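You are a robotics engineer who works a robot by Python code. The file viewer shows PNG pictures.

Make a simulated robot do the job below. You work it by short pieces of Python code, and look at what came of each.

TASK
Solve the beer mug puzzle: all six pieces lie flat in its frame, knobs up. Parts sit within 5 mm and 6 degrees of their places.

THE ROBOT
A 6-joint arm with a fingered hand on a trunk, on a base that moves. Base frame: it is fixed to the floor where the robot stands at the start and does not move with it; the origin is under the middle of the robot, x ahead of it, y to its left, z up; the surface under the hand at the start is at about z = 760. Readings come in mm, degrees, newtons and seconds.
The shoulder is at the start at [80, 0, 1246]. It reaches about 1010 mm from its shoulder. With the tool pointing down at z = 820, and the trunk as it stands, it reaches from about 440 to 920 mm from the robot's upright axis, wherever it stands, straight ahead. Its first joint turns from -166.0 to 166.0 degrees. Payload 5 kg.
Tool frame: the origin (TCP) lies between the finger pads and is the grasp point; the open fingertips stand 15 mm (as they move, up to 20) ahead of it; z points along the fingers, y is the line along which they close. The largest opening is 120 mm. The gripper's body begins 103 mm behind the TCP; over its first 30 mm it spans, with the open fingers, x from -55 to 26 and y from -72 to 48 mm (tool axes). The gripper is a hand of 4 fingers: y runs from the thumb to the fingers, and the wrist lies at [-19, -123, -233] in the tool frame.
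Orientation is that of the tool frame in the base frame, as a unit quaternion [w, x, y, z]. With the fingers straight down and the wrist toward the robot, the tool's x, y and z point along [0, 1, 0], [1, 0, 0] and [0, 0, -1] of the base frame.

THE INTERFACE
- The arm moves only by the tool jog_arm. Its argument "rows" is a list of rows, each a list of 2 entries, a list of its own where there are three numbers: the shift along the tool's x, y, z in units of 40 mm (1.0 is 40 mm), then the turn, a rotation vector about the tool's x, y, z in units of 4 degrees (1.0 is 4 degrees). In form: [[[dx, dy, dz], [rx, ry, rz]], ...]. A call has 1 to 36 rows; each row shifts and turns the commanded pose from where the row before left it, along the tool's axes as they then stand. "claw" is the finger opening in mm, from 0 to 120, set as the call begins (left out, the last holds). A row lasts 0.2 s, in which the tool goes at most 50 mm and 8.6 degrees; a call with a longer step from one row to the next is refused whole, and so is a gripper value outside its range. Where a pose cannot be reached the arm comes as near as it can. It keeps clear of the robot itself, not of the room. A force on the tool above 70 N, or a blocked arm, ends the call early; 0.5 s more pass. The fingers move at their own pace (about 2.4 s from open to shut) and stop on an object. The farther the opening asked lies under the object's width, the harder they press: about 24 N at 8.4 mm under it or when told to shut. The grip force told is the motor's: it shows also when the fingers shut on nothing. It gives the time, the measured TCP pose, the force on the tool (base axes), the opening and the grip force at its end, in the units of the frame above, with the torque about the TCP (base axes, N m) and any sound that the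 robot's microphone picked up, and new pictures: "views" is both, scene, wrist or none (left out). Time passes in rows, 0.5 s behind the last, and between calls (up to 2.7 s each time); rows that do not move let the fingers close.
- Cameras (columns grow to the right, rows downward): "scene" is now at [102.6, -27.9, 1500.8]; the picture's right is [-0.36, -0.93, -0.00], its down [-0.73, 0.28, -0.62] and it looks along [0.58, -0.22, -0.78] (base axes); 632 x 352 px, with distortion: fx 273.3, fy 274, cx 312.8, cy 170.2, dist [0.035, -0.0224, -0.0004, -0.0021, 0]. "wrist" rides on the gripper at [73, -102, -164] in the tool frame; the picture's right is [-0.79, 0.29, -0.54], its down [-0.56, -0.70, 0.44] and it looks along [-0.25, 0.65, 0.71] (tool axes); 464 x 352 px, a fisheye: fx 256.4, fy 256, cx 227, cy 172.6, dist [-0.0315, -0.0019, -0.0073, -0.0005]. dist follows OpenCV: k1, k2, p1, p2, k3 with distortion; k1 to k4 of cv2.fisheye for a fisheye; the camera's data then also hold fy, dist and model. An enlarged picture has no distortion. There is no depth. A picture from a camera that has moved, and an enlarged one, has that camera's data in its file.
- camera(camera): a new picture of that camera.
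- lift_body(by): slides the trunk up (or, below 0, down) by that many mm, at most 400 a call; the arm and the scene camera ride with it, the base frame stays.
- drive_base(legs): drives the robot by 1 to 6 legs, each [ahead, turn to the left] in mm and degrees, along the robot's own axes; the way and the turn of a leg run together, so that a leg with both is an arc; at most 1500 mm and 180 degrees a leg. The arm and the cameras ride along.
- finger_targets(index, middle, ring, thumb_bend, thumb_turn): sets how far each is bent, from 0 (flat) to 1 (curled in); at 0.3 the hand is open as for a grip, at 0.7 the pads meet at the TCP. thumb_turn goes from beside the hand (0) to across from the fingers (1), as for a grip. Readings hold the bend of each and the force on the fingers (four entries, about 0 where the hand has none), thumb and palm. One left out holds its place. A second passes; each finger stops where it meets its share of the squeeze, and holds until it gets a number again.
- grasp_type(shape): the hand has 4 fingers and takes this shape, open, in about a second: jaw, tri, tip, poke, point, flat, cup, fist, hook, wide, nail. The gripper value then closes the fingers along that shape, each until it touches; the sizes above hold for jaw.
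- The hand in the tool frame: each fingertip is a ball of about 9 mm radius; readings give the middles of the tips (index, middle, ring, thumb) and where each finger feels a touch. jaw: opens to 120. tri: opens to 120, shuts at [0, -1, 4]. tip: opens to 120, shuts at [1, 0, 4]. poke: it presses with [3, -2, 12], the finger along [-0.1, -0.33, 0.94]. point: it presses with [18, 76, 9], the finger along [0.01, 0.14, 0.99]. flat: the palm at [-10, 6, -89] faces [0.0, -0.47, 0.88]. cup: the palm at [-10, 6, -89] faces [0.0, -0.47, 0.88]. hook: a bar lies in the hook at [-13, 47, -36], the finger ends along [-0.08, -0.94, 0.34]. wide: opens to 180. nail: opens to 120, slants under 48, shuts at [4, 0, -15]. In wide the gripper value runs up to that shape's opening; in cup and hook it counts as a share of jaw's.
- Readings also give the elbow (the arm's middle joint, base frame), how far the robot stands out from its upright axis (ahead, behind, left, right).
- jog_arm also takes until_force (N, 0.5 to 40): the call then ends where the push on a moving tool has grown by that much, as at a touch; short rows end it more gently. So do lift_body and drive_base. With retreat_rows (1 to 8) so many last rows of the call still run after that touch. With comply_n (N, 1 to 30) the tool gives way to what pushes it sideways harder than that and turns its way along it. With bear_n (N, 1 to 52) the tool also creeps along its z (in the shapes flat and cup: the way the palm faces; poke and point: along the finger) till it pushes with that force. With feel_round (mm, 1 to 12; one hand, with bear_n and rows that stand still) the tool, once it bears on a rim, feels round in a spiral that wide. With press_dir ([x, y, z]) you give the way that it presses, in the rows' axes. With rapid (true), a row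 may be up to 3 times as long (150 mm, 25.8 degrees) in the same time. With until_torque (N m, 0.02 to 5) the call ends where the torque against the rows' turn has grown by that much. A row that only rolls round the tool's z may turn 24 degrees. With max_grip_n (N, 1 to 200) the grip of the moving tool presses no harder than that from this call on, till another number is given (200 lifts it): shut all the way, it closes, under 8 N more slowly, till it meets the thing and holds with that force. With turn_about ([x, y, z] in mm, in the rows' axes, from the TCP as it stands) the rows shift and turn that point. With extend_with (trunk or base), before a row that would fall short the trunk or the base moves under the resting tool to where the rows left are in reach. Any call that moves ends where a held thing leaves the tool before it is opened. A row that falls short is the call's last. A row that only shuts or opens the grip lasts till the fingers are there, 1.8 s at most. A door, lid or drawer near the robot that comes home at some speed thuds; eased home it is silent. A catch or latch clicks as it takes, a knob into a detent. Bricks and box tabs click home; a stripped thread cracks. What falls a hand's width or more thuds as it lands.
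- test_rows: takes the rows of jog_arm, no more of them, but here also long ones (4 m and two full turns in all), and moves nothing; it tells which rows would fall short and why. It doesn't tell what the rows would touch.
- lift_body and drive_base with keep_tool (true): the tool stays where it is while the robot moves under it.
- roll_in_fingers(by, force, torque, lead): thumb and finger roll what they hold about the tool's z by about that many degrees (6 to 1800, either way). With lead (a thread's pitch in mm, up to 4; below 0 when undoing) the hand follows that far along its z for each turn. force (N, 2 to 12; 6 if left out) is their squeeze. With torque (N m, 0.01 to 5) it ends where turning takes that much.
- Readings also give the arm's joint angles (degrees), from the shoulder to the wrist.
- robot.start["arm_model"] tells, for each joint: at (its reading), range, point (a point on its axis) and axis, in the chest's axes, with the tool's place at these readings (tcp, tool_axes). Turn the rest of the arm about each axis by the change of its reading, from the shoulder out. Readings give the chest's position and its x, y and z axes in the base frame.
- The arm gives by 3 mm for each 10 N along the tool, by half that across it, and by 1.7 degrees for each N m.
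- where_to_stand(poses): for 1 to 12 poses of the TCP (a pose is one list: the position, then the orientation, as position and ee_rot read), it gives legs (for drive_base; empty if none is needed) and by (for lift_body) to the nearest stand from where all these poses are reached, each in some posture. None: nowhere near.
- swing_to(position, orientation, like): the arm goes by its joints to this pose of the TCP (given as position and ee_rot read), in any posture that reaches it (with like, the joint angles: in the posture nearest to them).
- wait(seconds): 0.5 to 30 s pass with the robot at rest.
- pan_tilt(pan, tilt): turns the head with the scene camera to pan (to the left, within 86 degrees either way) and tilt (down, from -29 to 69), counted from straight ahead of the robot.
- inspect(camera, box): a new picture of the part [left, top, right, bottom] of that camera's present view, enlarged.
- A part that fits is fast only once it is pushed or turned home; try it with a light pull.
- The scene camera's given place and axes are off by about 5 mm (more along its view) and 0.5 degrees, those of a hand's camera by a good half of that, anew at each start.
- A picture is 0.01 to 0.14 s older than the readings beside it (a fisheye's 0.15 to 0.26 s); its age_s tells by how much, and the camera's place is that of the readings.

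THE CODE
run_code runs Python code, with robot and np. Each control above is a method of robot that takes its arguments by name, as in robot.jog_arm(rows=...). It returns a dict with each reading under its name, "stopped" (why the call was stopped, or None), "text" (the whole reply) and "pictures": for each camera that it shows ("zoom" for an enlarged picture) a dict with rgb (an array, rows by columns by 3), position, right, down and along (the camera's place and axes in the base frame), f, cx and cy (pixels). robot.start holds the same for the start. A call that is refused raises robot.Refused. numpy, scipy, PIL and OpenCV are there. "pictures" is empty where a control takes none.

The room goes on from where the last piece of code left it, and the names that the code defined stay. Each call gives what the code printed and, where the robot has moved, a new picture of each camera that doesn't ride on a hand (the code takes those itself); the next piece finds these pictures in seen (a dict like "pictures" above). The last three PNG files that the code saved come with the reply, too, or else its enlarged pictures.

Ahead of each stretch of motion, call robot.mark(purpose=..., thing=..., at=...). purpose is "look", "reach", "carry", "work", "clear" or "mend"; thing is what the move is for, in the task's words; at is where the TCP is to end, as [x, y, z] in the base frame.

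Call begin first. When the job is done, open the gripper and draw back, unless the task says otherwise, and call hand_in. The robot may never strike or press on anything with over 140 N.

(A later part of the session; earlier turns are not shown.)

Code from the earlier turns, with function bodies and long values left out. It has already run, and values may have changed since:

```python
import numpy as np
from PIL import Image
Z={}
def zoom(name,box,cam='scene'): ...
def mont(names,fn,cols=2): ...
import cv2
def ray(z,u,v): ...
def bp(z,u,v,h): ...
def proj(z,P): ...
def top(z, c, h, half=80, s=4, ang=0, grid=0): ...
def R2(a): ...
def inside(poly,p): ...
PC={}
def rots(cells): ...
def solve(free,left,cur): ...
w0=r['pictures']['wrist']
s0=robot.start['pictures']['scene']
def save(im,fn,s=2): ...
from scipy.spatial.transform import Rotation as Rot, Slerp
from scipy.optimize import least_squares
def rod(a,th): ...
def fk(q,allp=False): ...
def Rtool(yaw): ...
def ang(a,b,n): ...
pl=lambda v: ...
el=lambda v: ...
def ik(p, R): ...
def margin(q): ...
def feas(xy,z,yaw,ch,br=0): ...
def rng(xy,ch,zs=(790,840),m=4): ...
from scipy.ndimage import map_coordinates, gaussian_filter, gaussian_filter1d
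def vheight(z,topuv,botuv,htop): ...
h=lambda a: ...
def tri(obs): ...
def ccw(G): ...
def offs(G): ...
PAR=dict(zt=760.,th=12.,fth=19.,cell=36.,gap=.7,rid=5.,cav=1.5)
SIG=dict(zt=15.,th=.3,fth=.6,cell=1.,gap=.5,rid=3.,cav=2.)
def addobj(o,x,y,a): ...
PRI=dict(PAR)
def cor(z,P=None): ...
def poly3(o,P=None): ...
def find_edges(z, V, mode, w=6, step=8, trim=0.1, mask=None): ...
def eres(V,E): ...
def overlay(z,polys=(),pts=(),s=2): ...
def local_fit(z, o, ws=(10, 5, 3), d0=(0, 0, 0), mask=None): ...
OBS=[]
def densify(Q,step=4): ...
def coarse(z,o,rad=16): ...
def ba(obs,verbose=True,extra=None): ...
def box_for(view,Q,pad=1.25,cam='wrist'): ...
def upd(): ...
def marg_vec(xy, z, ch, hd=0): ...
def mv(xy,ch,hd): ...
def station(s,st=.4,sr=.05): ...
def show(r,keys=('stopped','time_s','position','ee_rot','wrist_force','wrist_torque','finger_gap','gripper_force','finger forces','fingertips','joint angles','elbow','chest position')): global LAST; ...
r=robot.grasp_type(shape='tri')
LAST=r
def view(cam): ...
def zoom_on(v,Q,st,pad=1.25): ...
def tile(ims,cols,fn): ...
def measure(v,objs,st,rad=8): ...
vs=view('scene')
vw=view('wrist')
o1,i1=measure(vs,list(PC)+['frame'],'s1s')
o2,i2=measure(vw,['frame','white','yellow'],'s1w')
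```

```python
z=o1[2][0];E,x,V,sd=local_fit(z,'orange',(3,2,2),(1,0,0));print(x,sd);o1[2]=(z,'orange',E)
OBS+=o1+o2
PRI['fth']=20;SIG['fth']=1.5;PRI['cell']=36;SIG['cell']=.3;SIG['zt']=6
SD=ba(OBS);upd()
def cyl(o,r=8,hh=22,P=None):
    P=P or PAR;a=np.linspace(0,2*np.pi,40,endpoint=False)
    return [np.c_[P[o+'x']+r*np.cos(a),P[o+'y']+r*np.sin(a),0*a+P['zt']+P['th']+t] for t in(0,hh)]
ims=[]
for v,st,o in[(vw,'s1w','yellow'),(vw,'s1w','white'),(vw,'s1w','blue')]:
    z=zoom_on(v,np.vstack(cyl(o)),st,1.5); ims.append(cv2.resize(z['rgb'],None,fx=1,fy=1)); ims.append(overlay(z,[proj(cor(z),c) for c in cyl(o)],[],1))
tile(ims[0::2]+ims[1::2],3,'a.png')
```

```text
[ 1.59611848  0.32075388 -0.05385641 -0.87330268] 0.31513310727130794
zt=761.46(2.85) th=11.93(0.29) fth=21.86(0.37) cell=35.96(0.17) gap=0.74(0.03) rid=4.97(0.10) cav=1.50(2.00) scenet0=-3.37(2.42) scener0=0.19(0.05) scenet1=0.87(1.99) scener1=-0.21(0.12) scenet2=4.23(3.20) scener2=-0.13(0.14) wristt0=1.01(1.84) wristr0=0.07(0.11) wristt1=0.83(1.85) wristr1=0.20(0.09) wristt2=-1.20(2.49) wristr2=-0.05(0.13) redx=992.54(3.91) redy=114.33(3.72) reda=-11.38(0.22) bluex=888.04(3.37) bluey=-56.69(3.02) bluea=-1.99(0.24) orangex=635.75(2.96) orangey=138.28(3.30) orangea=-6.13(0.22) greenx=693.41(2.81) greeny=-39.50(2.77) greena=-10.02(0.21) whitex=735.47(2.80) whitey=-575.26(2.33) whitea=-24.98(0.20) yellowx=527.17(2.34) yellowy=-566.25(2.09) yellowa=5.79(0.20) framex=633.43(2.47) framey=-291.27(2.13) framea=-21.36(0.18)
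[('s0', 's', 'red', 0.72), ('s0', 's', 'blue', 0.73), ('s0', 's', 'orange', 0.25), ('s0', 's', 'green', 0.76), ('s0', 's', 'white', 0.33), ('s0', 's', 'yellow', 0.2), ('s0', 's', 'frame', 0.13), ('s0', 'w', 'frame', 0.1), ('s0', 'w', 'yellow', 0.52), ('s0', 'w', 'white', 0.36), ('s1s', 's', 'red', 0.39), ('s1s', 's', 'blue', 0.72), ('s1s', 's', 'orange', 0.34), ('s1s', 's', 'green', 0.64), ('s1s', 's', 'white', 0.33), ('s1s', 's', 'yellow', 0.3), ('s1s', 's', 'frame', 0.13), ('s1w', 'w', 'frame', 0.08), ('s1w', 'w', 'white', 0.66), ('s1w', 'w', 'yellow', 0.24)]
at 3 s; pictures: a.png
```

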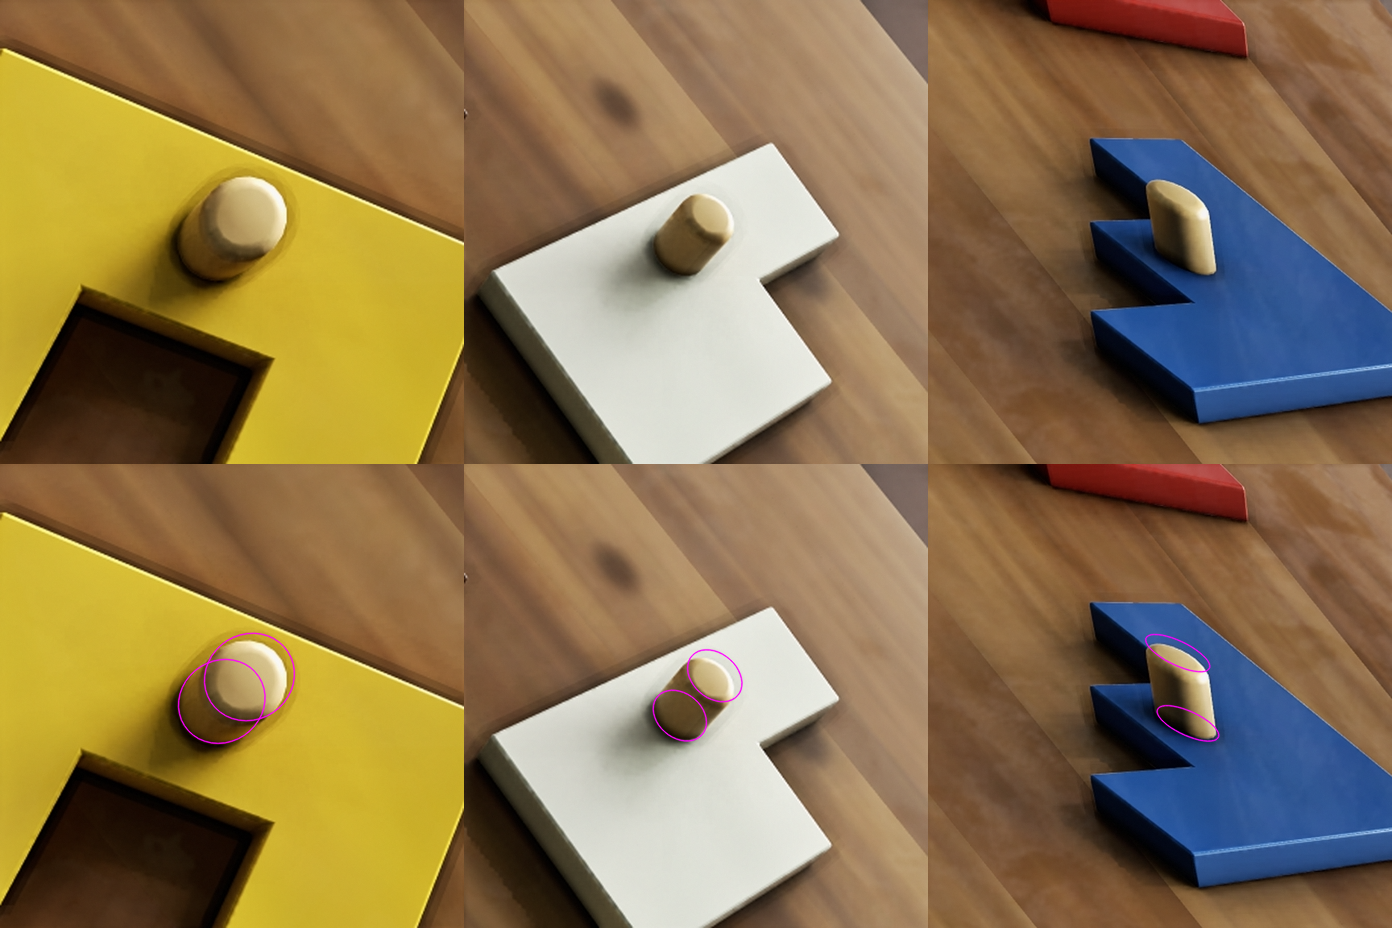

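```python
CH=np.array([147.,0,1245.5])
def jq(xy,z,yaw,dz):
    s=ik(np.array([xy[0],xy[1],z])-CH-[0,0,dz],Rtool(yaw)); return s[0] if s else None
def options(n,d1,d2,zs=(785,830)):
    pc=PC[n]
    for t in (pc['turn'],pc['turn']-360*np.sign(pc['turn'])):
        if abs(t)>200: continue
        L=[]
        for yaw in range(-180,180,2):
            qs=[jq(pc['pick'],z,yaw,d1) for z in zs]+[jq(pc['place'],z+10,yaw+t,d2) for z in zs]
            if any(q is None for q in qs) or abs(yaw+t)>200: continue
            m=min(min(margin(q),(q[2]-12-15)/2) for q in qs); L.append((m,yaw,qs))
        if not L: continue
        m,yaw,qs=max(L,key=lambda a:a[0]); g=[a[1] for a in L if a[0]>min(m-1,6)]
        print(n,d1,d2,'turn',round(t),'margin',round(m,1),'yaw',yaw,'ok',(min(g),max(g)),qs[0].round(),qs[2].round())
for a in [('white',0,125),('white',0,150),('yellow',125,125),('red',125,125),('orange',125,125),('green',125,125),('blue',125,250),('blue',125,225)]: options(*a)
def Rq(q): return Rot.from_quat([q[1],q[2],q[3],q[0]]).as_matrix()
def yaw_of(R): return np.degrees(np.arctan2(R[1,1]-R[0,0],R[0,1]+R[1,0]*1)) 
print(yaw_of(Rtool(37)),yaw_of(Rtool(-140)))
```

```text
white 0 125 turn -176 margin -7.5 yaw 2 ok (-22, 2) [ 57.  62.  22.  34. -67. -68.] [  32.   41.   45.  -24. -115.  137.]
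white 0 125 turn 184 margin 1.6 yaw -112 ok (-114, -108) [ 40.  57.  33. -36. -79.  75.] [  51.   41.   46.   32. -106. -119.]
white 0 150 turn -176 margin -3.4 yaw 2 ok (-12, 2) [ 57.  62.  22.  34. -67. -68.] [  32.   43.   38.  -23. -109.  140.]
white 0 150 turn 184 margin 4.2 yaw -110 ok (-110, -108) [ 40.  56.  35. -35. -79.  73.] [  51.   43.   37.   30. -101. -124.]
yellow 125 125 turn -117 margin 10.6 yaw 4 ok (-4, 12) [ 73.  38.  48.  37. -80. -82.] [ 32.   4. 103. -37. -98.  73.]
red 125 125 turn -10 margin 2.7 yaw 0 ok (-10, 10) [ -8.  47.  32.  -7. -43.  12.] [ 34.  10.  95.  15. -71. -24.]
orange 125 125 turn -105 margin 24.8 yaw 38 ok (6, 96) [ -8.  -7. 113.  18. -74. -30.] [ 17.  -8. 116. -28. -83.  48.]
green 125 125 turn 169 margin -0.0 yaw -94 ok (-96, -92) [ -10.   12.   91.  -38. -109.   94.] [  45.   35.   57.   33. -109. -114.]
green 125 125 turn -191 margin 6.9 yaw 74 ok (72, 76) [  20.   14.   87.   38. -102.  -86.] [  21.   20.   82.  -38. -103.   88.]
blue 125 250 turn 161 margin 9.0 yaw -82 ok (-86, -72) [ -6.  40.  45. -37. -85.  91.] [  48.   29.   46.   29.  -97. -128.]
blue 125 250 turn -199 margin 7.9 yaw 56 ok (52, 58) [ 16.  41.  43.  36. -75. -78.] [  22.   19.   61.  -32. -100.  121.]
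blue 125 225 turn 161 margin 6.2 yaw -86 ok (-88, -84) [ -6.  42.  41. -37. -86.  96.] [  48.   25.   56.   31. -101. -122.]
blue 125 225 turn -199 margin 5.8 yaw 60 ok (58, 60) [ 16.  44.  39.  37. -75. -83.] [  22.   17.   69.  -33. -103.  115.]
37.0 -140.0
at 3 s; pictures: none, as the robot has not moved
```

```python
from scipy.special import comb
def bez(C,u):
    C=np.array(C,float);n=len(C)-1
    return sum(comb(n,i)*((1-u)**(n-i)*u**i)[:,None]*C[i] for i in range(n+1))
def plan(C,vmax=42,wmax=7.5,ramp=3,nmin=3):
    # C: Bezier control points [x,y,z,yaw]; eased, evenly paced samples
    u=np.linspace(0,1,600);B=bez(C,u);d=np.diff(B,axis=0)
    c=np.r_[0,np.cumsum(np.maximum(np.linalg.norm(d[:,:3],axis=1)/vmax,np.abs(d[:,3])/wmax)+1e-9)]
    n=max(nmin,int(np.ceil(c[-1]+ramp)))
    k=np.arange(n)+.5; rp=min(ramp,n/2); v=np.minimum(1,np.minimum(k,n-k)/rp); v=np.sin(v*np.pi/2)**2 if rp>2 else v
    s=np.cumsum(v)/v.sum()*c[-1]
    return bez(C,np.interp(s,c,u))
def cur():
    return np.array(LAST['position'],float),Rq(LAST['ee_rot'])
CMD={'p':np.array(LAST['position'],float),'R':Rtool(0),'yaw':0.}
def mkrows(W,p,R,tilt=None):
    rows=[]
    for k,w in enumerate(W):
        Rn=Rtool(w[3]) if tilt is None else Rtool(w[3])@Rot.from_rotvec(np.radians(tilt[k])).as_matrix()
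        rows.append([(R.T@(w[:3]-p)/40).tolist(),(np.degrees(Rot.from_matrix(R.T@Rn).as_rotvec())/4).tolist()]); p=w[:3];R=Rn
    return rows,p,R
def dz_now(): return LAST['chest position'][2]-1245.5
def check(W,dz=None):
    dz=dz_now() if dz is None else dz
    qs=[jq(w[:2],w[2],w[3],dz) for w in W]
    if any(q is None for q in qs): print('OUT OF REACH',[i for i,q in enumerate(qs) if q is None]); return
    qs=np.array(qs); elb=np.array([fk(q,True)[2][2]+CH+[0,0,dz] for q in qs])
    print(len(W),'rows; q min',qs.min(0).round(),'max',qs.max(0).round(),'max step',np.abs(np.diff(qs,axis=0)).max(0).round(),'elbow zmin',elb[:,2].min().round())
def go(W,test=False,tilt=None,**kw):
    rows,p,R=mkrows(W,CMD['p'],CMD['R'],tilt)
    if test:
        check(W); print(robot.test_rows(rows=rows)['text']); return
    r=robot.jog_arm(rows=rows,**kw); show(r)
    CMD.update(p=p,R=R,yaw=W[-1][3])
    pm,Rm=cur(); print('measured - commanded',(pm-p).round(1),np.degrees(Rot.from_matrix(Rm@R.T).as_rotvec()).round(2))
    return r
def here(): return np.r_[CMD['p'],CMD['yaw']]
options('red',0,0)
for a in [('white',0,175),('green',175,175),('yellow',175,175),('blue',175,250),('blue',175,275),('blue',150,250),('green',150,150)]: options(*a)
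tg=np.r_[PC['red']['pick'],845,0]
W=plan([here(),here()+[120,200,0,0],tg+[-60,-90,90,0],tg],vmax=45)
go(W,test=True)
```

```text
red 0 0 turn -10 margin 16.2 yaw 0 ok (-46, 44) [ -8.  44.  59.  -5. -66.   9.] [ 34.  16. 109.  14. -90. -19.]
white 0 175 turn -176 margin -2.3 yaw 0 ok (0, 2) [ 57.  60.  27.  33. -68. -64.] [  33.   48.   22.  -21. -101.  145.]
white 0 175 turn 184 margin 1.0 yaw -114 ok (-114, -112) [ 40.  59.  29. -36. -79.  78.] [  52.   44.   31.   31.  -95. -124.]
green 175 175 turn 169 margin 6.8 yaw -94 ok (-96, -90) [ -10.   12.   83.  -37. -102.   99.] [  45.   37.   45.   32. -100. -119.]
green 175 175 turn -191 margin 13.1 yaw 74 ok (58, 92) [ 20.  14.  79.  37. -95. -91.] [ 21.  20.  73. -37. -96.  93.]
yellow 175 175 turn -117 margin 9.5 yaw -8 ok (-16, -2) [ 73.  35.  46.  36. -68. -75.] [ 31.   7.  91. -37. -99.  89.]
blue 175 250 turn 161 margin 6.4 yaw -72 ok (-74, -70) [ -5.  38.  40. -38. -73.  87.] [  46.   32.   40.   26.  -99. -137.]
blue 175 250 turn -199 margin 4.7 yaw 46 ok (44, 48) [ 15.  39.  38.  36. -63. -74.] [  23.   23.   56.  -28. -103.  130.]
blue 175 275 turn 161 margin 7.1 yaw 38 ok (34, 38) [ 14.  35.  46.  33. -61. -64.] [ 25.  28.  43. -25. -98. 139.]
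blue 175 275 turn -199 margin 7.7 yaw 42 ok (34, 44) [ 15.  37.  42.  35. -62. -69.] [ 24.  26.  45. -26. -98. 136.]
blue 150 250 turn 161 margin 7.6 yaw -76 ok (-80, -72) [ -5.  38.  44. -37. -79.  88.] [  47.   31.   42.   27.  -98. -133.]
blue 150 250 turn -199 margin 6.6 yaw 52 ok (50, 52) [ 15.  41.  40.  37. -69. -77.] [  23.   20.   59.  -30. -101.  124.]
green 150 150 turn 169 margin 3.4 yaw -94 ok (-96, -92) [ -10.   12.   87.  -37. -106.   96.] [  45.   35.   51.   33. -105. -116.]
green 150 150 turn -191 margin 9.9 yaw 74 ok (66, 84) [ 20.  14.  83.  37. -99. -88.] [ 21.  19.  78. -37. -99.  91.]
23 rows; q min [  -8.   33.   66.   -5. -116.  -55.] max [ 74.  54. 111.  38. -75.   8.] max step [5. 3. 8. 3. 5. 4.] elbow zmin 927.0
every row is in reach
fingertips at the last pose, as now bent (base frame): [[1059.0, 125.0, 840.0], [1060.0, 103.0, 839.0], [982.0, 81.0, 904.0], [921.0, 114.0, 842.0]]
at 3 s; pictures: scene
```

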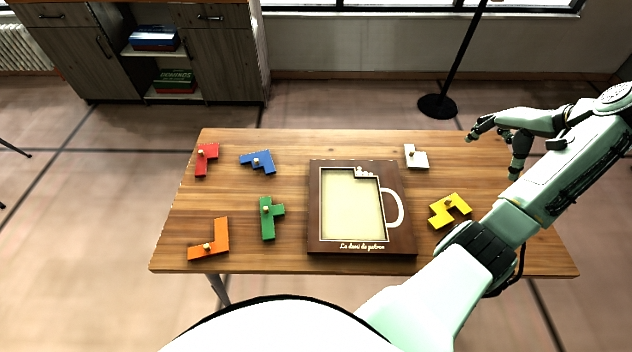

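```python
W=plan([here(),here()+[150,180,-70,0],tg+[-60,-90,60,0],tg],vmax=45); check(W)
robot.mark(purpose='reach',thing='red puzzle piece',at=tg[:3].round().tolist())
r=go(W,claw=42)
station('s2w');vw=view('wrist');save(vw['rgb'],'c.png')
o2,i2=measure(vw,['red'],'s2w');tile(i2,1,'b.png')
```

```text
23 rows; q min [  -8.   31.   66.   -5. -111.  -55.] max [ 74.  54. 107.  38. -75.   8.] max step [5. 4. 8. 3. 5. 4.] elbow zmin 917.0
stopped: None | time_s: 7.9 | position: [992.5, 114.5, 844.8] | ee_rot: [-0.001, 0.707, 0.708, 0.0] | wrist_force: [0.2, -2.1, -0.1] | wrist_torque: [-0.01, -0.02, 0.0] | finger_gap: 41.8 | gripper_force: 0.0 | finger forces: [0.0, 0.0, 0.1, 0.1, 0.1, 0.0] | fingertips: [[11.9, 30.4, 4.7], [-11.9, 30.4, 4.0], [-32.8, -8.3, -65.1], [0.0, -32.0, 4.2]] | joint angles: [-8.3, 45.8, 0.0, 65.5, -5.2, -74.7, 8.0] | elbow: [538.4, 48.9, 990.3] | chest position: [148.2, 0.7, 1246.3]
measured - commanded [-0.   0.2 -0.2] [0.08 0.08 0.08]
wrist red 91 [ 0.3  0.9  0.  -0.8] 0.29
at 8 s; pictures: scene, c.png, b.png
```

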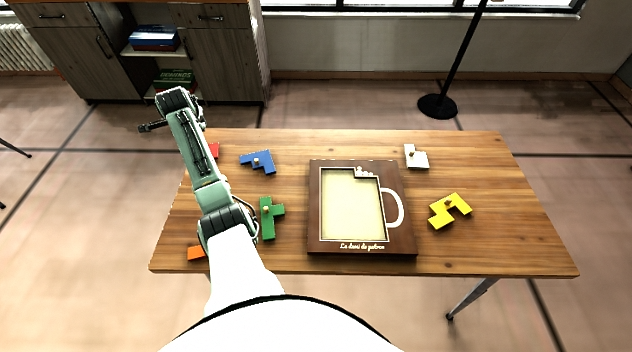

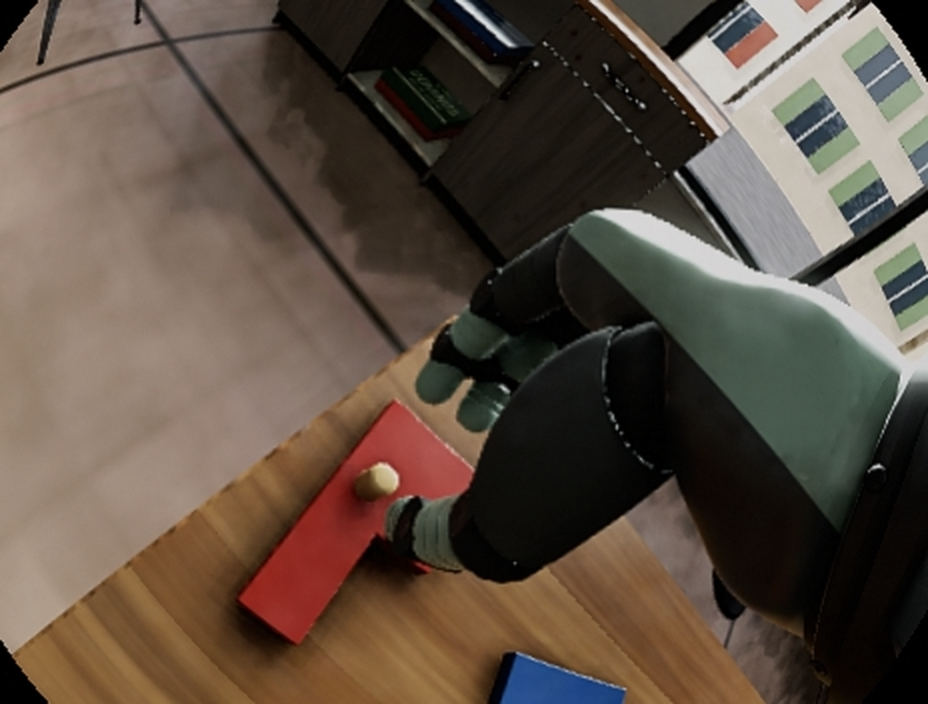

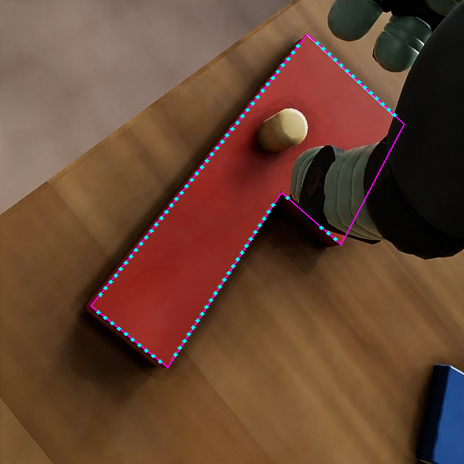

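```python
OBS+=o2
SD=ba(OBS,False);upd();print({k:(round(PAR[k],2),round(SD[k],2)) for k in PAR if k[:5] in('wrist','scene') or k[:3] in('red','zt','fth','cel')})
def sphere(zc,c,r=9):
    d=c-zc['position'];d/=np.linalg.norm(d);u=np.cross(d,[0,0,1]);u/=np.linalg.norm(u);v=np.cross(d,u);a=np.linspace(0,2*np.pi,48,endpoint=False)[:,None]
    return c+r*(np.cos(a)*u+np.sin(a)*v)
p,R=cur();tips=np.array(LAST['fingertips'])@R.T+p
z=zoom_on(vw,np.vstack([sphere(vw,t) for t in tips[[0,1,3]]]),'s2w',1.2)
save(np.hstack([overlay(z,[proj(cor(z),sphere(z,t)) for t in tips[[0,1,3]]],[],2)]),'a.png',1)
```

```text
{'zt': (760.8, np.float64(2.16)), 'fth': (21.89, np.float64(0.36)), 'cell': (36.01, np.float64(0.04)), 'scenet0': (-3.69, np.float64(1.95)), 'scener0': (0.2, np.float64(0.05)), 'scenet1': (1.09, np.float64(1.86)), 'scener1': (-0.21, np.float64(0.07)), 'scenet2': (3.8, np.float64(2.48)), 'scener2': (-0.15, np.float64(0.05)), 'wristt0': (1.19, np.float64(1.79)), 'wristr0': (0.06, np.float64(0.06)), 'wristt1': (0.84, np.float64(1.8)), 'wristr1': (0.19, np.float64(0.05)), 'wristt2': (-1.16, np.float64(2.45)), 'wristr2': (-0.07, np.float64(0.05)), 'redx': (993.0, np.float64(2.18)), 'redy': (114.98, np.float64(1.93)), 'reda': (-11.36, np.float64(0.11))}
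at 8 s; pictures: a.png
```

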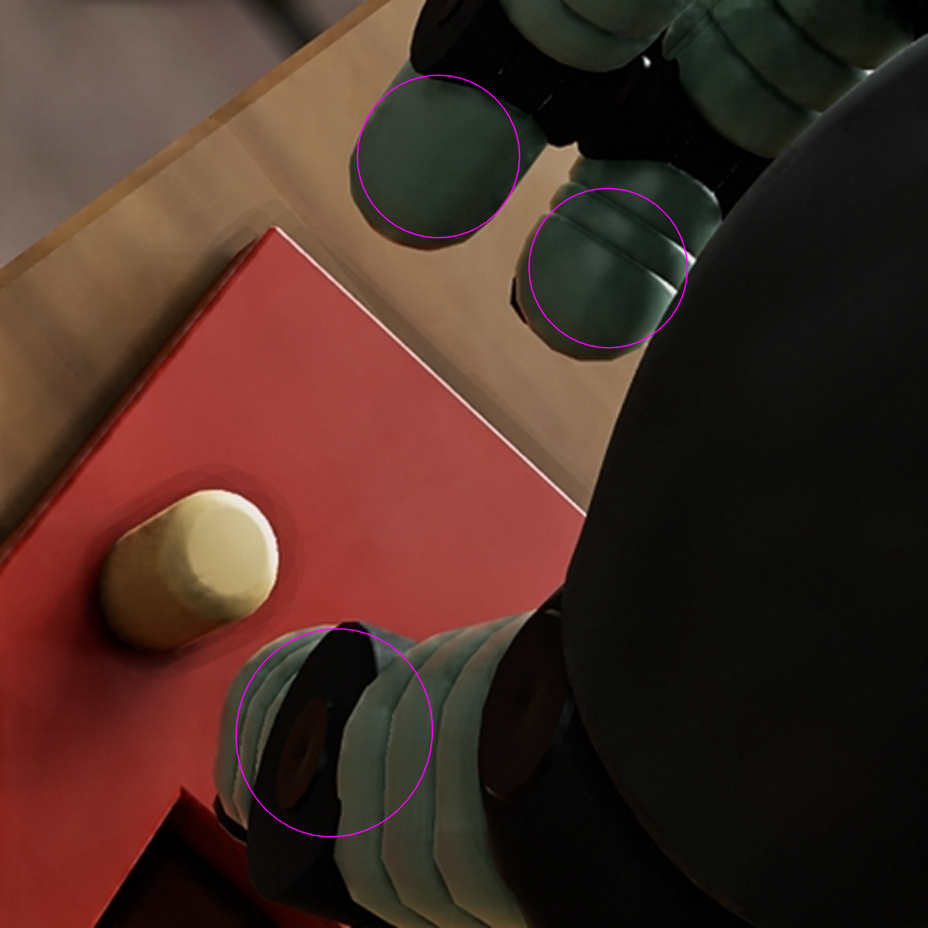

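```python
ZG=788.5
def grasp_pose(n,yaw,z=None):
    R=Rtool(yaw); return np.r_[np.array([PAR[n+'x'],PAR[n+'y']])-1.7*R[:2,1],ZG if z is None else z,yaw]
g=grasp_pose('red',0)
robot.mark(purpose='reach',thing='red puzzle piece',at=g[:3].round().tolist())
r=go(plan([here(),np.r_[g[:2],g[2]+25,g[3]],g],vmax=12,ramp=2),until_force=5)
if not r['stopped']:
    r=robot.jog_arm(rows=[[[0,0,0],[0,0,0]]],claw=0,max_grip_n=15);show(r)
    print(r['text'])
station('s3w');vw=view('wrist');save(vw['rgb'],'c.png')
o2,i2=measure(vw,['red'],'s3w',5);tile(i2,1,'b.png')
```

```text
stopped: None | time_s: 10.8 | position: [990.4, 114.5, 787.5] | ee_rot: [-0.001, 0.707, 0.708, 0.0] | wrist_force: [-0.1, 0.3, -0.1] | wrist_torque: [-0.02, 0.01, -0.01] | finger_gap: 41.8 | gripper_force: 0.1 | finger forces: [0.0, 0.0, 0.1, 0.0, 0.0, 0.0] | fingertips: [[11.9, 30.4, 4.7], [-11.9, 30.4, 4.0], [-32.8, -8.3, -65.1], [0.0, -32.0, 4.2]] | joint angles: [-8.3, 43.5, 0.0, 60.4, -5.4, -67.3, 8.7] | elbow: [532.4, 45.9, 977.3] | chest position: [148.3, 0.8, 1246.3]
measured - commanded [-0.9 -0.5 -1. ] [0.08 0.08 0.08]
stopped: None | time_s: 12.5 | position: [990.3, 114.5, 787.4] | ee_rot: [0.0, 0.707, 0.708, 0.0] | wrist_force: [0.7, -0.1, -0.4] | wrist_torque: [0.02, -0.04, 0.0] | finger_gap: 5.1 | gripper_force: 10.6 | finger forces: [6.0, 4.5, 0.0, 0.0, 8.9, 0.0] | fingertips: [[10.6, 8.2, 4.6], [-10.4, 9.6, 4.6], [-32.9, -8.2, -68.0], [-0.1, -15.3, 3.6]] | joint angles: [-8.3, 43.5, 0.0, 60.4, -5.4, -67.3, 8.7] | elbow: [532.4, 45.9, 977.3] | chest position: [148.4, 0.9, 1246.3]
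time_s: 12.5
position: [990.3, 114.5, 787.4]
ee_rot: [0.0, 0.707, 0.708, 0.0]
wrist_force: [0.7, -0.1, -0.4]
mean force: [0.04, 0.14, 0.19]
wrist_torque: [0.02, -0.04, 0.0]
finger_gap: 5.1
gripper_force: 10.6
shape: tri
bend: [0.69, 0.7, 0.96, 0.66, 1.0]
finger forces: [6.0, 4.5, 0.0, 0.0, 8.9, 0.0]
fingertips: [[10.6, 8.2, 4.6], [-10.4, 9.6, 4.6], [-32.9, -8.2, -68.0], [-0.1, -15.3, 3.6]]
touch: [[6.8, 5.2, 5.9], [-6.1, 5.8, 4.1], -, [-0.4, -8.4, 2.8]]
joint angles: [-8.3, 43.5, 0.0, 60.4, -5.4, -67.3, 8.7]
elbow: [532.4, 45.9, 977.3]
joints allow a turn about the tool's z of: [60.0, -50.0]
trunk travel left (down, up): [-525.0, 315.0]
robot x, y, heading: [146.1, -1.5, 0.7]
stands out: [904.0, 296.0, 338.0, 338.0]
chest position: [148.4, 0.9, 1246.3]
chest axes: [[1.0, 0.0015, -0.0001], [-0.0015, 1.0, 0.0], [0.0001, 0.0, 1.0]]
head pan, tilt: [-20.8, 51.7]
wrist red 43 [-1.7  6.3  1.7  1.5] 0.68
at 12 s; pictures: scene, c.png, b.png
```

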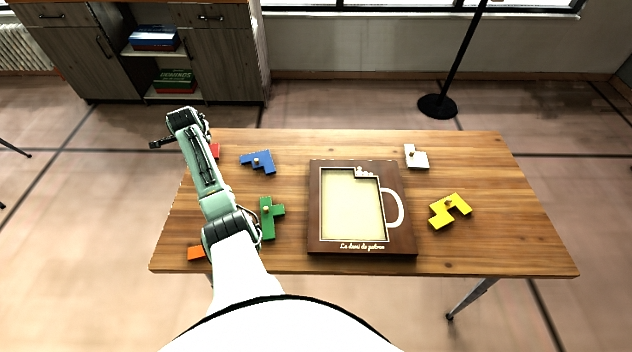

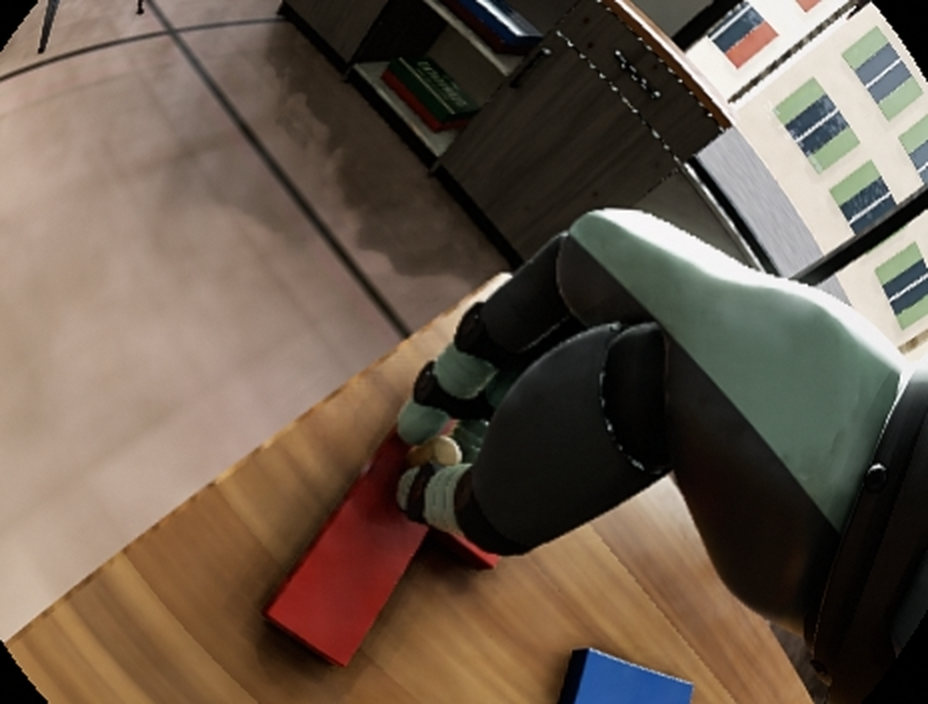

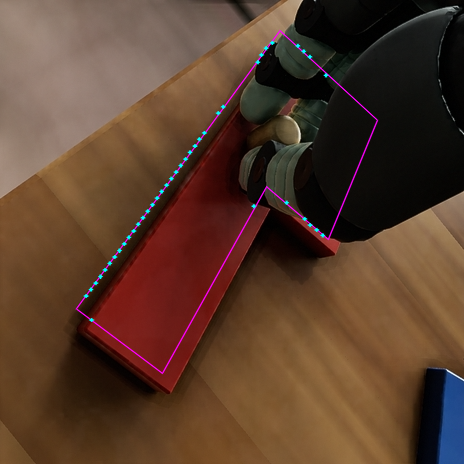

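```python
HM=np.array([(392,428),(408,385),(421,356),(451,332),(466,297),(507,264),(562,224),(600,203),(928,203),(928,704),(795,704),(792,624),(737,604),(696,553),(673,490),(603,520),(527,563),(478,560),(452,540),(418,532),(390,503),(395,470),(398,447)],np.float32)/2
def handmask(z,v):
    def m(c):
        P=z['position']+100*ray(z,*c); uv=proj(v,P)
        return cv2.pointPolygonTest(HM,(float(uv[0]),float(uv[1])),True)<-1
    return m
def held_poly(n,x,p,R):
    # x: knob foot in the tool frame (3), yaw of the piece minus tool yaw, tilts (2, about tool x,y)
    Q=PC[n]['G']*PAR['cell']+PC[n]['O']*PAR['gap']; Q=np.c_[Q@R2(x[3]).T,np.zeros(len(Q))]
    Q=Q@Rtool(0)   # into the tool frame
    Q=Q@Rot.from_rotvec(np.radians([x[4],x[5],0])).as_matrix().T+x[:3]
    return Q@R.T+p
def fit_held(n,z,v,x0,sig=(3,3,1,5,1,1),ws=(8,4,3),mask=None,p=None,R=None):
    if p is None: p,R=cur()
    zc=cor(z);x=np.array(x0,float);x0=x.copy();m=mask or handmask(z,v)
    for w in ws:
        E=find_edges(z,proj(zc,held_poly(n,x,p,R)),'edge',w,step=6,mask=m)
        res=least_squares(lambda x:np.r_[eres(proj(zc,held_poly(n,x,p,R)),E)/.7*min(1,np.sqrt(30/len(E))),(x-x0)/sig],x,loss='soft_l1',f_scale=.7);x=res.x
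    V=proj(zc,held_poly(n,x,p,R));r=eres(V,E);sd=np.sqrt(np.diag(np.linalg.inv(res.jac.T@res.jac)))
    print(n,'held',x.round(2),'sd',sd.round(2),'n',len(E),'rms',r[np.abs(r)<2].std().round(2),'out',(np.abs(r)>=2).sum())
    return x,E[np.abs(r)<2],V
def expect_held(n):
    p,R=cur(); k=R.T@(np.array([PAR[n+'x'],PAR[n+'y'],PAR['zt']+PAR['th']])-p)
    return np.r_[k,(PAR[n+'a']-yaw_of(R)+180)%360-180,0,0]
x0=expect_held('red');print(x0.round(2))
z=o2[0][0]
x1=x0.copy();x1[:2]=[0,-1]
xh,E,V=fit_held('red',z,vw,x1,sig=(3,3,.3,5,.2,.2));save(overlay(z,[V],[E],2),'a.png',1)
```

```text
[  0.47   2.7   14.67 -11.45   0.     0.  ]
red held [ 9.40e-01 -2.44e+00  1.47e+01 -9.55e+00 -5.00e-02  1.00e-02] sd [0.26 0.1  0.28 0.22 0.21 0.2 ] n 87 rms 0.5 out 11
at 12 s; pictures: a.png
```

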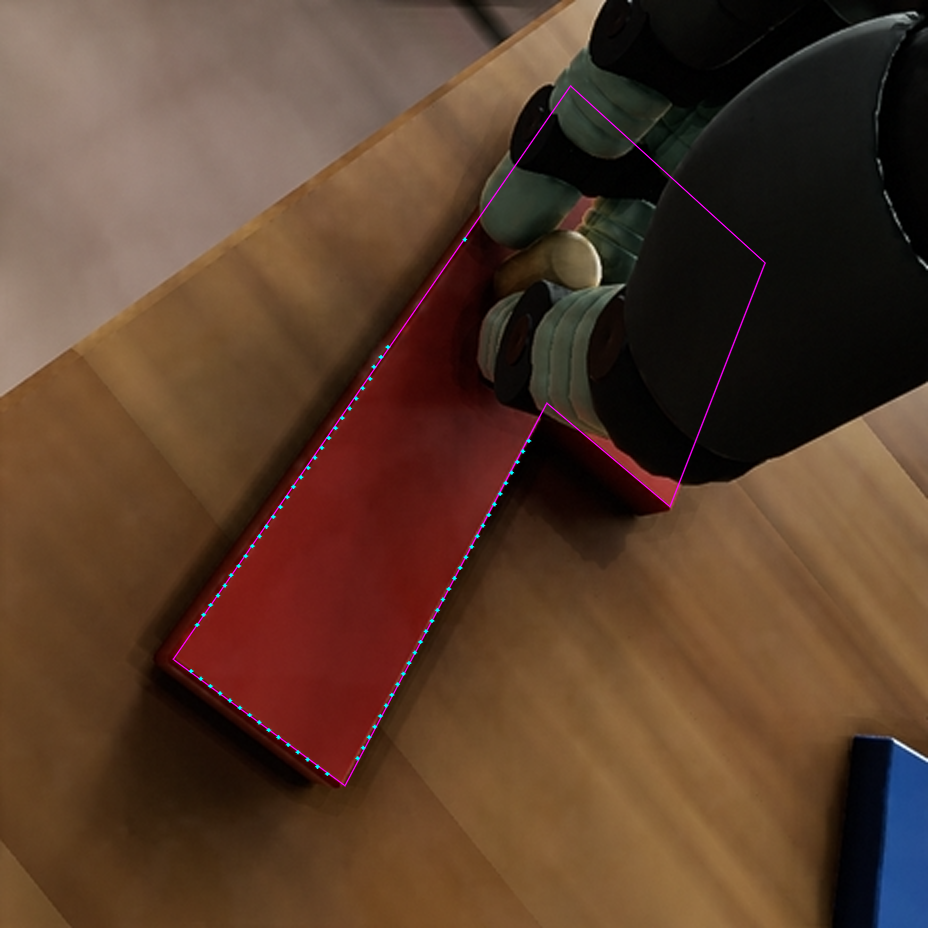

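```python
HELD={'red':xh}
def F3(q,h=None):
    q=np.atleast_2d(q); Q=q@R2(PAR['framea']).T+[PAR['framex'],PAR['framey']]
    return np.c_[Q,np.full(len(Q),PAR['zt']+PAR['fth'] if h is None else h)]
def prof(z,A,B,nout,s):
    zc=cor(z);T=np.linspace(0,1,40)[:,None]*(np.array(B)-A)+A
    out=[]
    for d in s:
        uv=proj(zc,F3(T+d*np.array(nout))); out.append([map_coordinates(z['rgb'][...,k].astype(float),[uv[:,1],uv[:,0]],order=1).mean() for k in range(3)])
    return np.array(out)
s=np.arange(-22,8.1,.25)
fz=[z for z,o,E in OBS if o=='frame']
for z in fz[1::2]+fz[2:3]:
    print(z['cam'],z['st'])
    for nm,A,B,no in[('left',(-40,90),(60,90),(0,1)),('right',(-100,-90),(-70,-90),(0,-1)),('far',(126,10),(126,70),(1,0)),('near',(-126,-80),(-126,-50),(-1,0))]:
        pr=prof(z,np.array(A,float),B,no,s).mean(1); g=np.gradient(pr)
        pk=[(s[i],round(g[i],1)) for i in range(1,len(s)-1) if abs(g[i])>2.0 and abs(g[i])>=abs(g[i-1]) and abs(g[i])>abs(g[i+1])]
        d=F3((np.array(A)+B)/2)[0]-cor(z)['position']; n3=np.r_[R2(PAR['framea'])@no,0]
        print('  ',nm,'slope',round(d@n3/-d[2],2),str(pk).replace('np.float64',''))
z=fz[3];save(top(cor(z),F3((100,-10))[0],PAR['zt']+PAR['fth'],50,8,PAR['framea']),'a.png',1)
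```

```text
wrist s0
   left slope 1.23 [((-18.75), (-2.5)), ((-11.0), (-12.9)), ((-0.5), (4.3)), ((1.25), (-2.1)), ((3.5), (25.1)), ((6.5), (-23.5))]
   right slope -0.73 [((-1.5), (-3.0)), ((-0.25), (2.4)), ((1.25), (-21.6)), ((3.5), (33.7)), ((6.25), (-28.6)), ((7.5), (8.8))]
   far slope 1.02 [((-20.25), (-4.7)), ((-8.75), (-3.1)), ((0.5), (5.0)), ((3.75), (21.4)), ((6.75), (-21.1))]
   near slope -0.33 [((1.0), (-26.6)), ((2.0), (2.2)), ((3.75), (45.9)), ((4.75), (-4.9)), ((6.5), (-46.5)), ((7.5), (2.7))]
wrist s1w
   left slope 1.08 [((-16.75), (-2.3)), ((-13.5), (-2.4)), ((-9.75), (-16.4)), ((-0.25), (5.0)), ((1.5), (-2.4)), ((3.5), (30.5)), ((6.5), (-28.5))]
   right slope -0.58 [((-3.5), (-2.2)), ((-2.0), (-3.4)), ((1.0), (-24.9)), ((3.5), (43.9)), ((4.75), (-2.5)), ((6.25), (-39.1)), ((7.25), (13.4))]
   far slope 0.64 [((-16.75), (-6.4)), ((-5.5), (-4.5)), ((0.5), (7.5)), ((3.5), (27.6)), ((6.5), (-26.5))]
   near slope 0.05 [((-5.75), (-2.6)), ((-4.5), (-3.9)), ((-3.5), (-2.4)), ((-2.25), (-3.2)), ((-1.0), (-36.0)), ((-0.25), (29.6)), ((0.75), (-31.6)), ((3.5), (66.6)), ((5.5), (3.2)), ((6.25), (-69.0))]
scene s1s
   left slope -0.03 [((-10.75), (-3.5)), ((-5.0), (-4.0)), ((-3.5), (-5.8)), ((-1.0), (3.4)), ((0.0), (-25.6)), ((1.25), (5.4)), ((2.25), (-10.5)), ((3.25), (44.3)), ((6.5), (-62.3)), ((7.25), (16.8))]
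   right slope 0.28 [((-9.75), (-2.3)), ((-6.0), (-5.6)), ((-3.75), (4.4)), ((-2.75), (-35.6)), ((-1.5), (9.0)), ((-0.5), (-3.7)), ((0.75), (10.1)), ((2.25), (-10.1)), ((3.25), (54.6)), ((6.25), (-41.8)), ((7.25), (15.6))]
   far slope 0.81 [((-21.25), (-6.0)), ((-17.0), (-4.1)), ((-6.75), (-5.8)), ((0.75), (19.5)), ((2.25), (-9.8)), ((3.5), (33.5)), ((7.0), (-27.9))]
   near slope -0.46 [((-5.5), (-3.2)), ((-3.5), (-3.4)), ((-1.0), (-2.4)), ((0.0), (13.7)), ((1.5), (-46.1)), ((3.75), (44.9)), ((6.5), (-49.3)), ((7.75), (10.5))]
at 12 s; pictures: a.png
```

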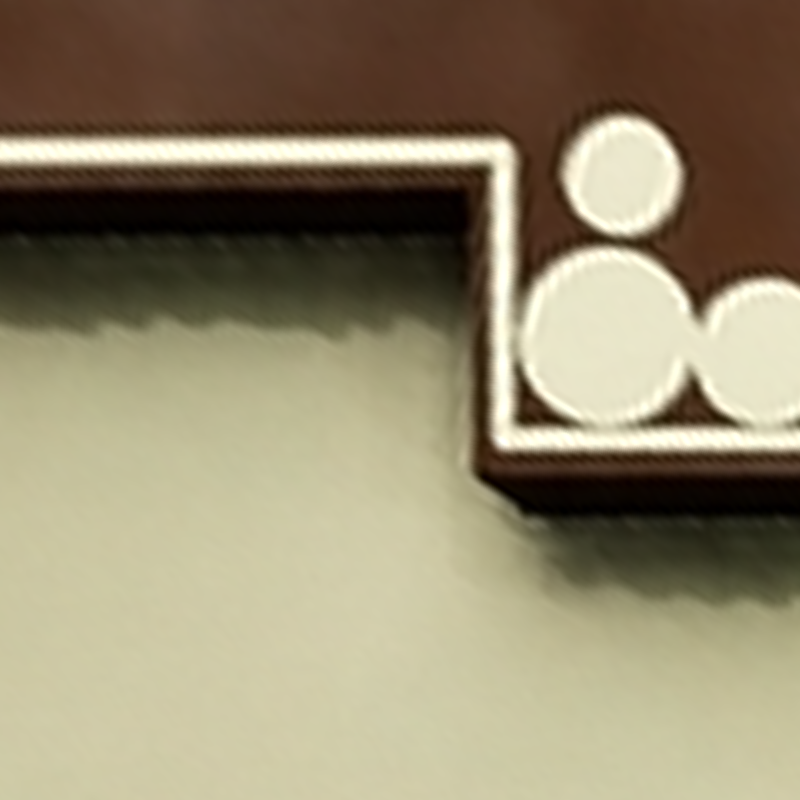

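```python
def place_pose(n,z,bias=(0,0),near=None,da=0):
    pc=PC[n];x=HELD[n]
    T=F3((pc['kb']-[3.5,2.5])*PAR['cell']+bias)[0,:2]
    yaw=PAR['framea']+90*pc['r']+da-x[3]; near=CMD['yaw']+pc['turn'] if near is None else near
    yaw=near+(yaw-near+180)%360-180
    return np.r_[T-(Rtool(yaw)@x[:3])[:2],z,yaw]
tg=place_pose('red',815,(-1.5,-1.5));print(tg)
h0_=here()
W=plan([h0_,h0_+[0,0,75,0],np.r_[(h0_[:2]+tg[:2])/2,875,tg[3]],tg+[0,0,50,0],tg],vmax=36,ramp=4);check(W);print(W.round()[:6])
robot.mark(purpose='carry',thing='red puzzle piece',at=tg[:3].round().tolist())
r=go(W)
station('s4w');vw=view('wrist');save(vw['rgb'],'c.png')
p,R=cur();z=zoom_on(vw,held_poly('red',HELD['red'],p,R),'s4w',1.3)
xh,E,V=fit_held('red',z,vw,HELD['red'],sig=(1,1,.5,2,1,1));save(overlay(z,[V,proj(cor(z),poly3('frame'))],[E],2),'a.png',1)
```

```text
[ 727.14131807 -252.54567966  815.          -11.79797039]
18 rows; q min [ -8.  17.  60.  -5. -97. -17.] max [ 33.  44. 112.  13. -67.   9.] max step [4. 3. 7. 2. 5. 3.] elbow zmin 869.0
[[991. 115. 790.  -0.]
 [990. 113. 800.  -0.]
 [981. 101. 819.  -1.]
 [964.  77. 835.  -2.]
 [944.  49. 845.  -3.]
 [924.  21. 851.  -5.]]
stopped: None | time_s: 16.5 | position: [726.5, -254.0, 813.3] | ee_rot: [-0.001, 0.775, 0.632, -0.002] | wrist_force: [-0.5, -0.4, -0.3] | wrist_torque: [0.01, -0.01, 0.0] | finger_gap: 2.7 | gripper_force: 15.1 | finger forces: [9.9, 9.4, 0.0, 0.0, 13.5, 0.0] | fingertips: [[12.4, 9.4, 5.4], [-10.9, 10.2, 5.1], [-33.1, -4.5, -78.2], [0.5, -13.6, 3.1]] | joint angles: [33.4, 17.4, 0.0, 110.7, 12.7, -93.2, -17.0] | elbow: [358.6, -88.0, 869.5] | chest position: [148.2, 0.7, 1246.3]
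measured - commanded [-0.6 -1.5 -1.7] [-0.06  0.25  0.19]
red held [ 5.13 -2.23 10.31 -9.09  5.11 -4.54] sd [0.91 0.38 3.72 0.37 2.33 3.01] n 81 rms 0.35 out 0
at 16 s; pictures: scene, c.png, a.png
```

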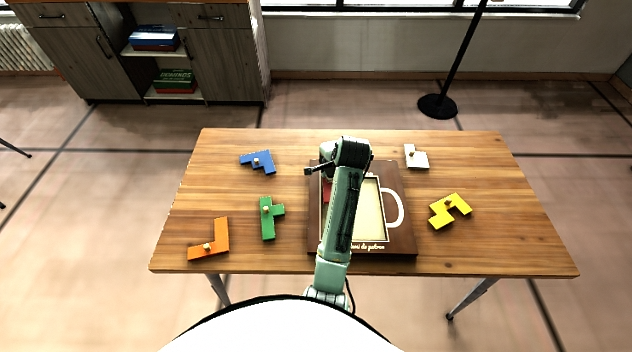

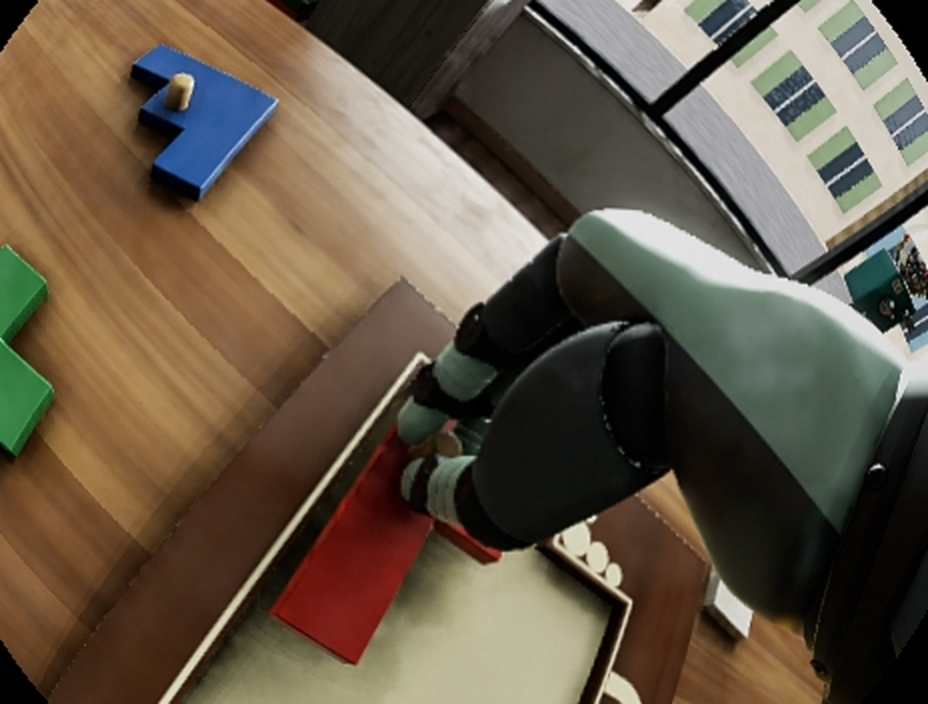

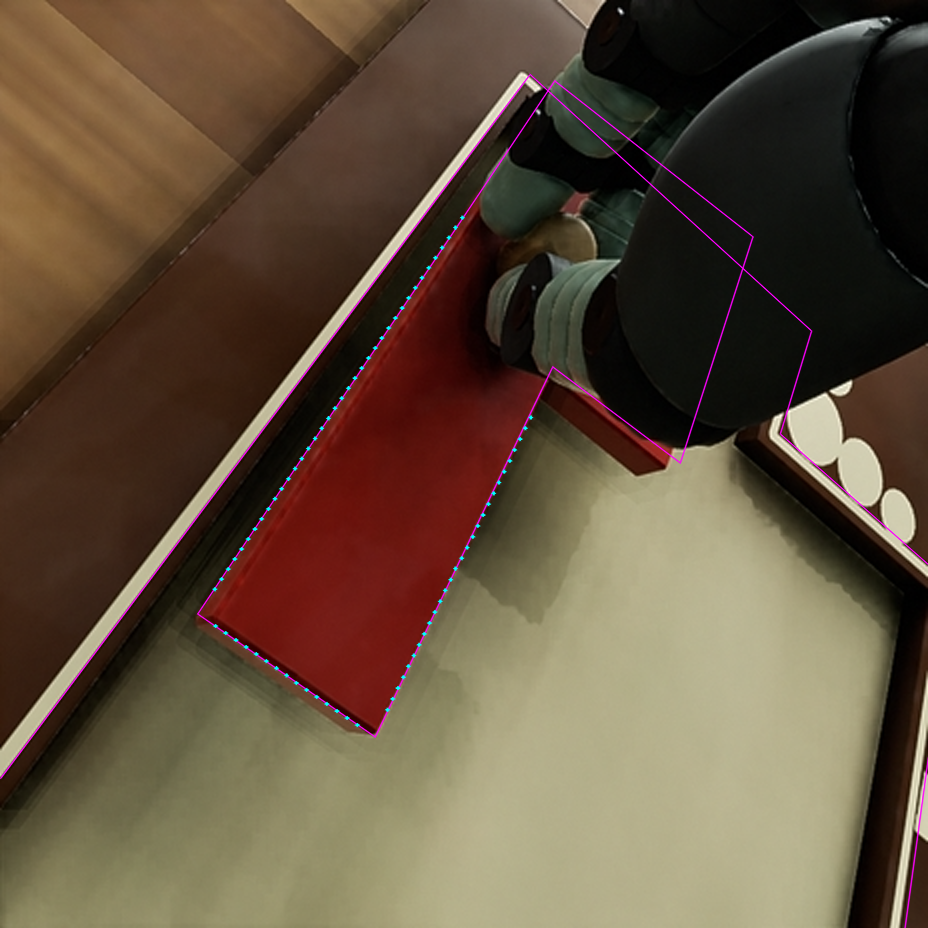

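```python
def enh(im,g=.55): return (255*(im/255.)**g).astype(np.uint8)
z4=z
za=robot.inspect(camera='wrist',box=[130,280,195,340])['pictures']['zoom'];zb=robot.inspect(camera='wrist',box=[195,235,260,295])['pictures']['zoom'];zc_=robot.inspect(camera='wrist',box=[165,195,235,260])['pictures']['zoom']
save(enh(za['rgb']),'a.png');save(np.hstack([enh(zb['rgb']),enh(zc_['rgb'])]),'b.png',1.4);print(za['f'],zb['f'])
zs=robot.inspect(camera='scene',box=[285,155,385,225])['pictures']['zoom'];save(zs['rgb'],'c.png',1.5)
```

```text
1188.1 1662.5
at 16 s; pictures: a.png, b.png, c.png
```

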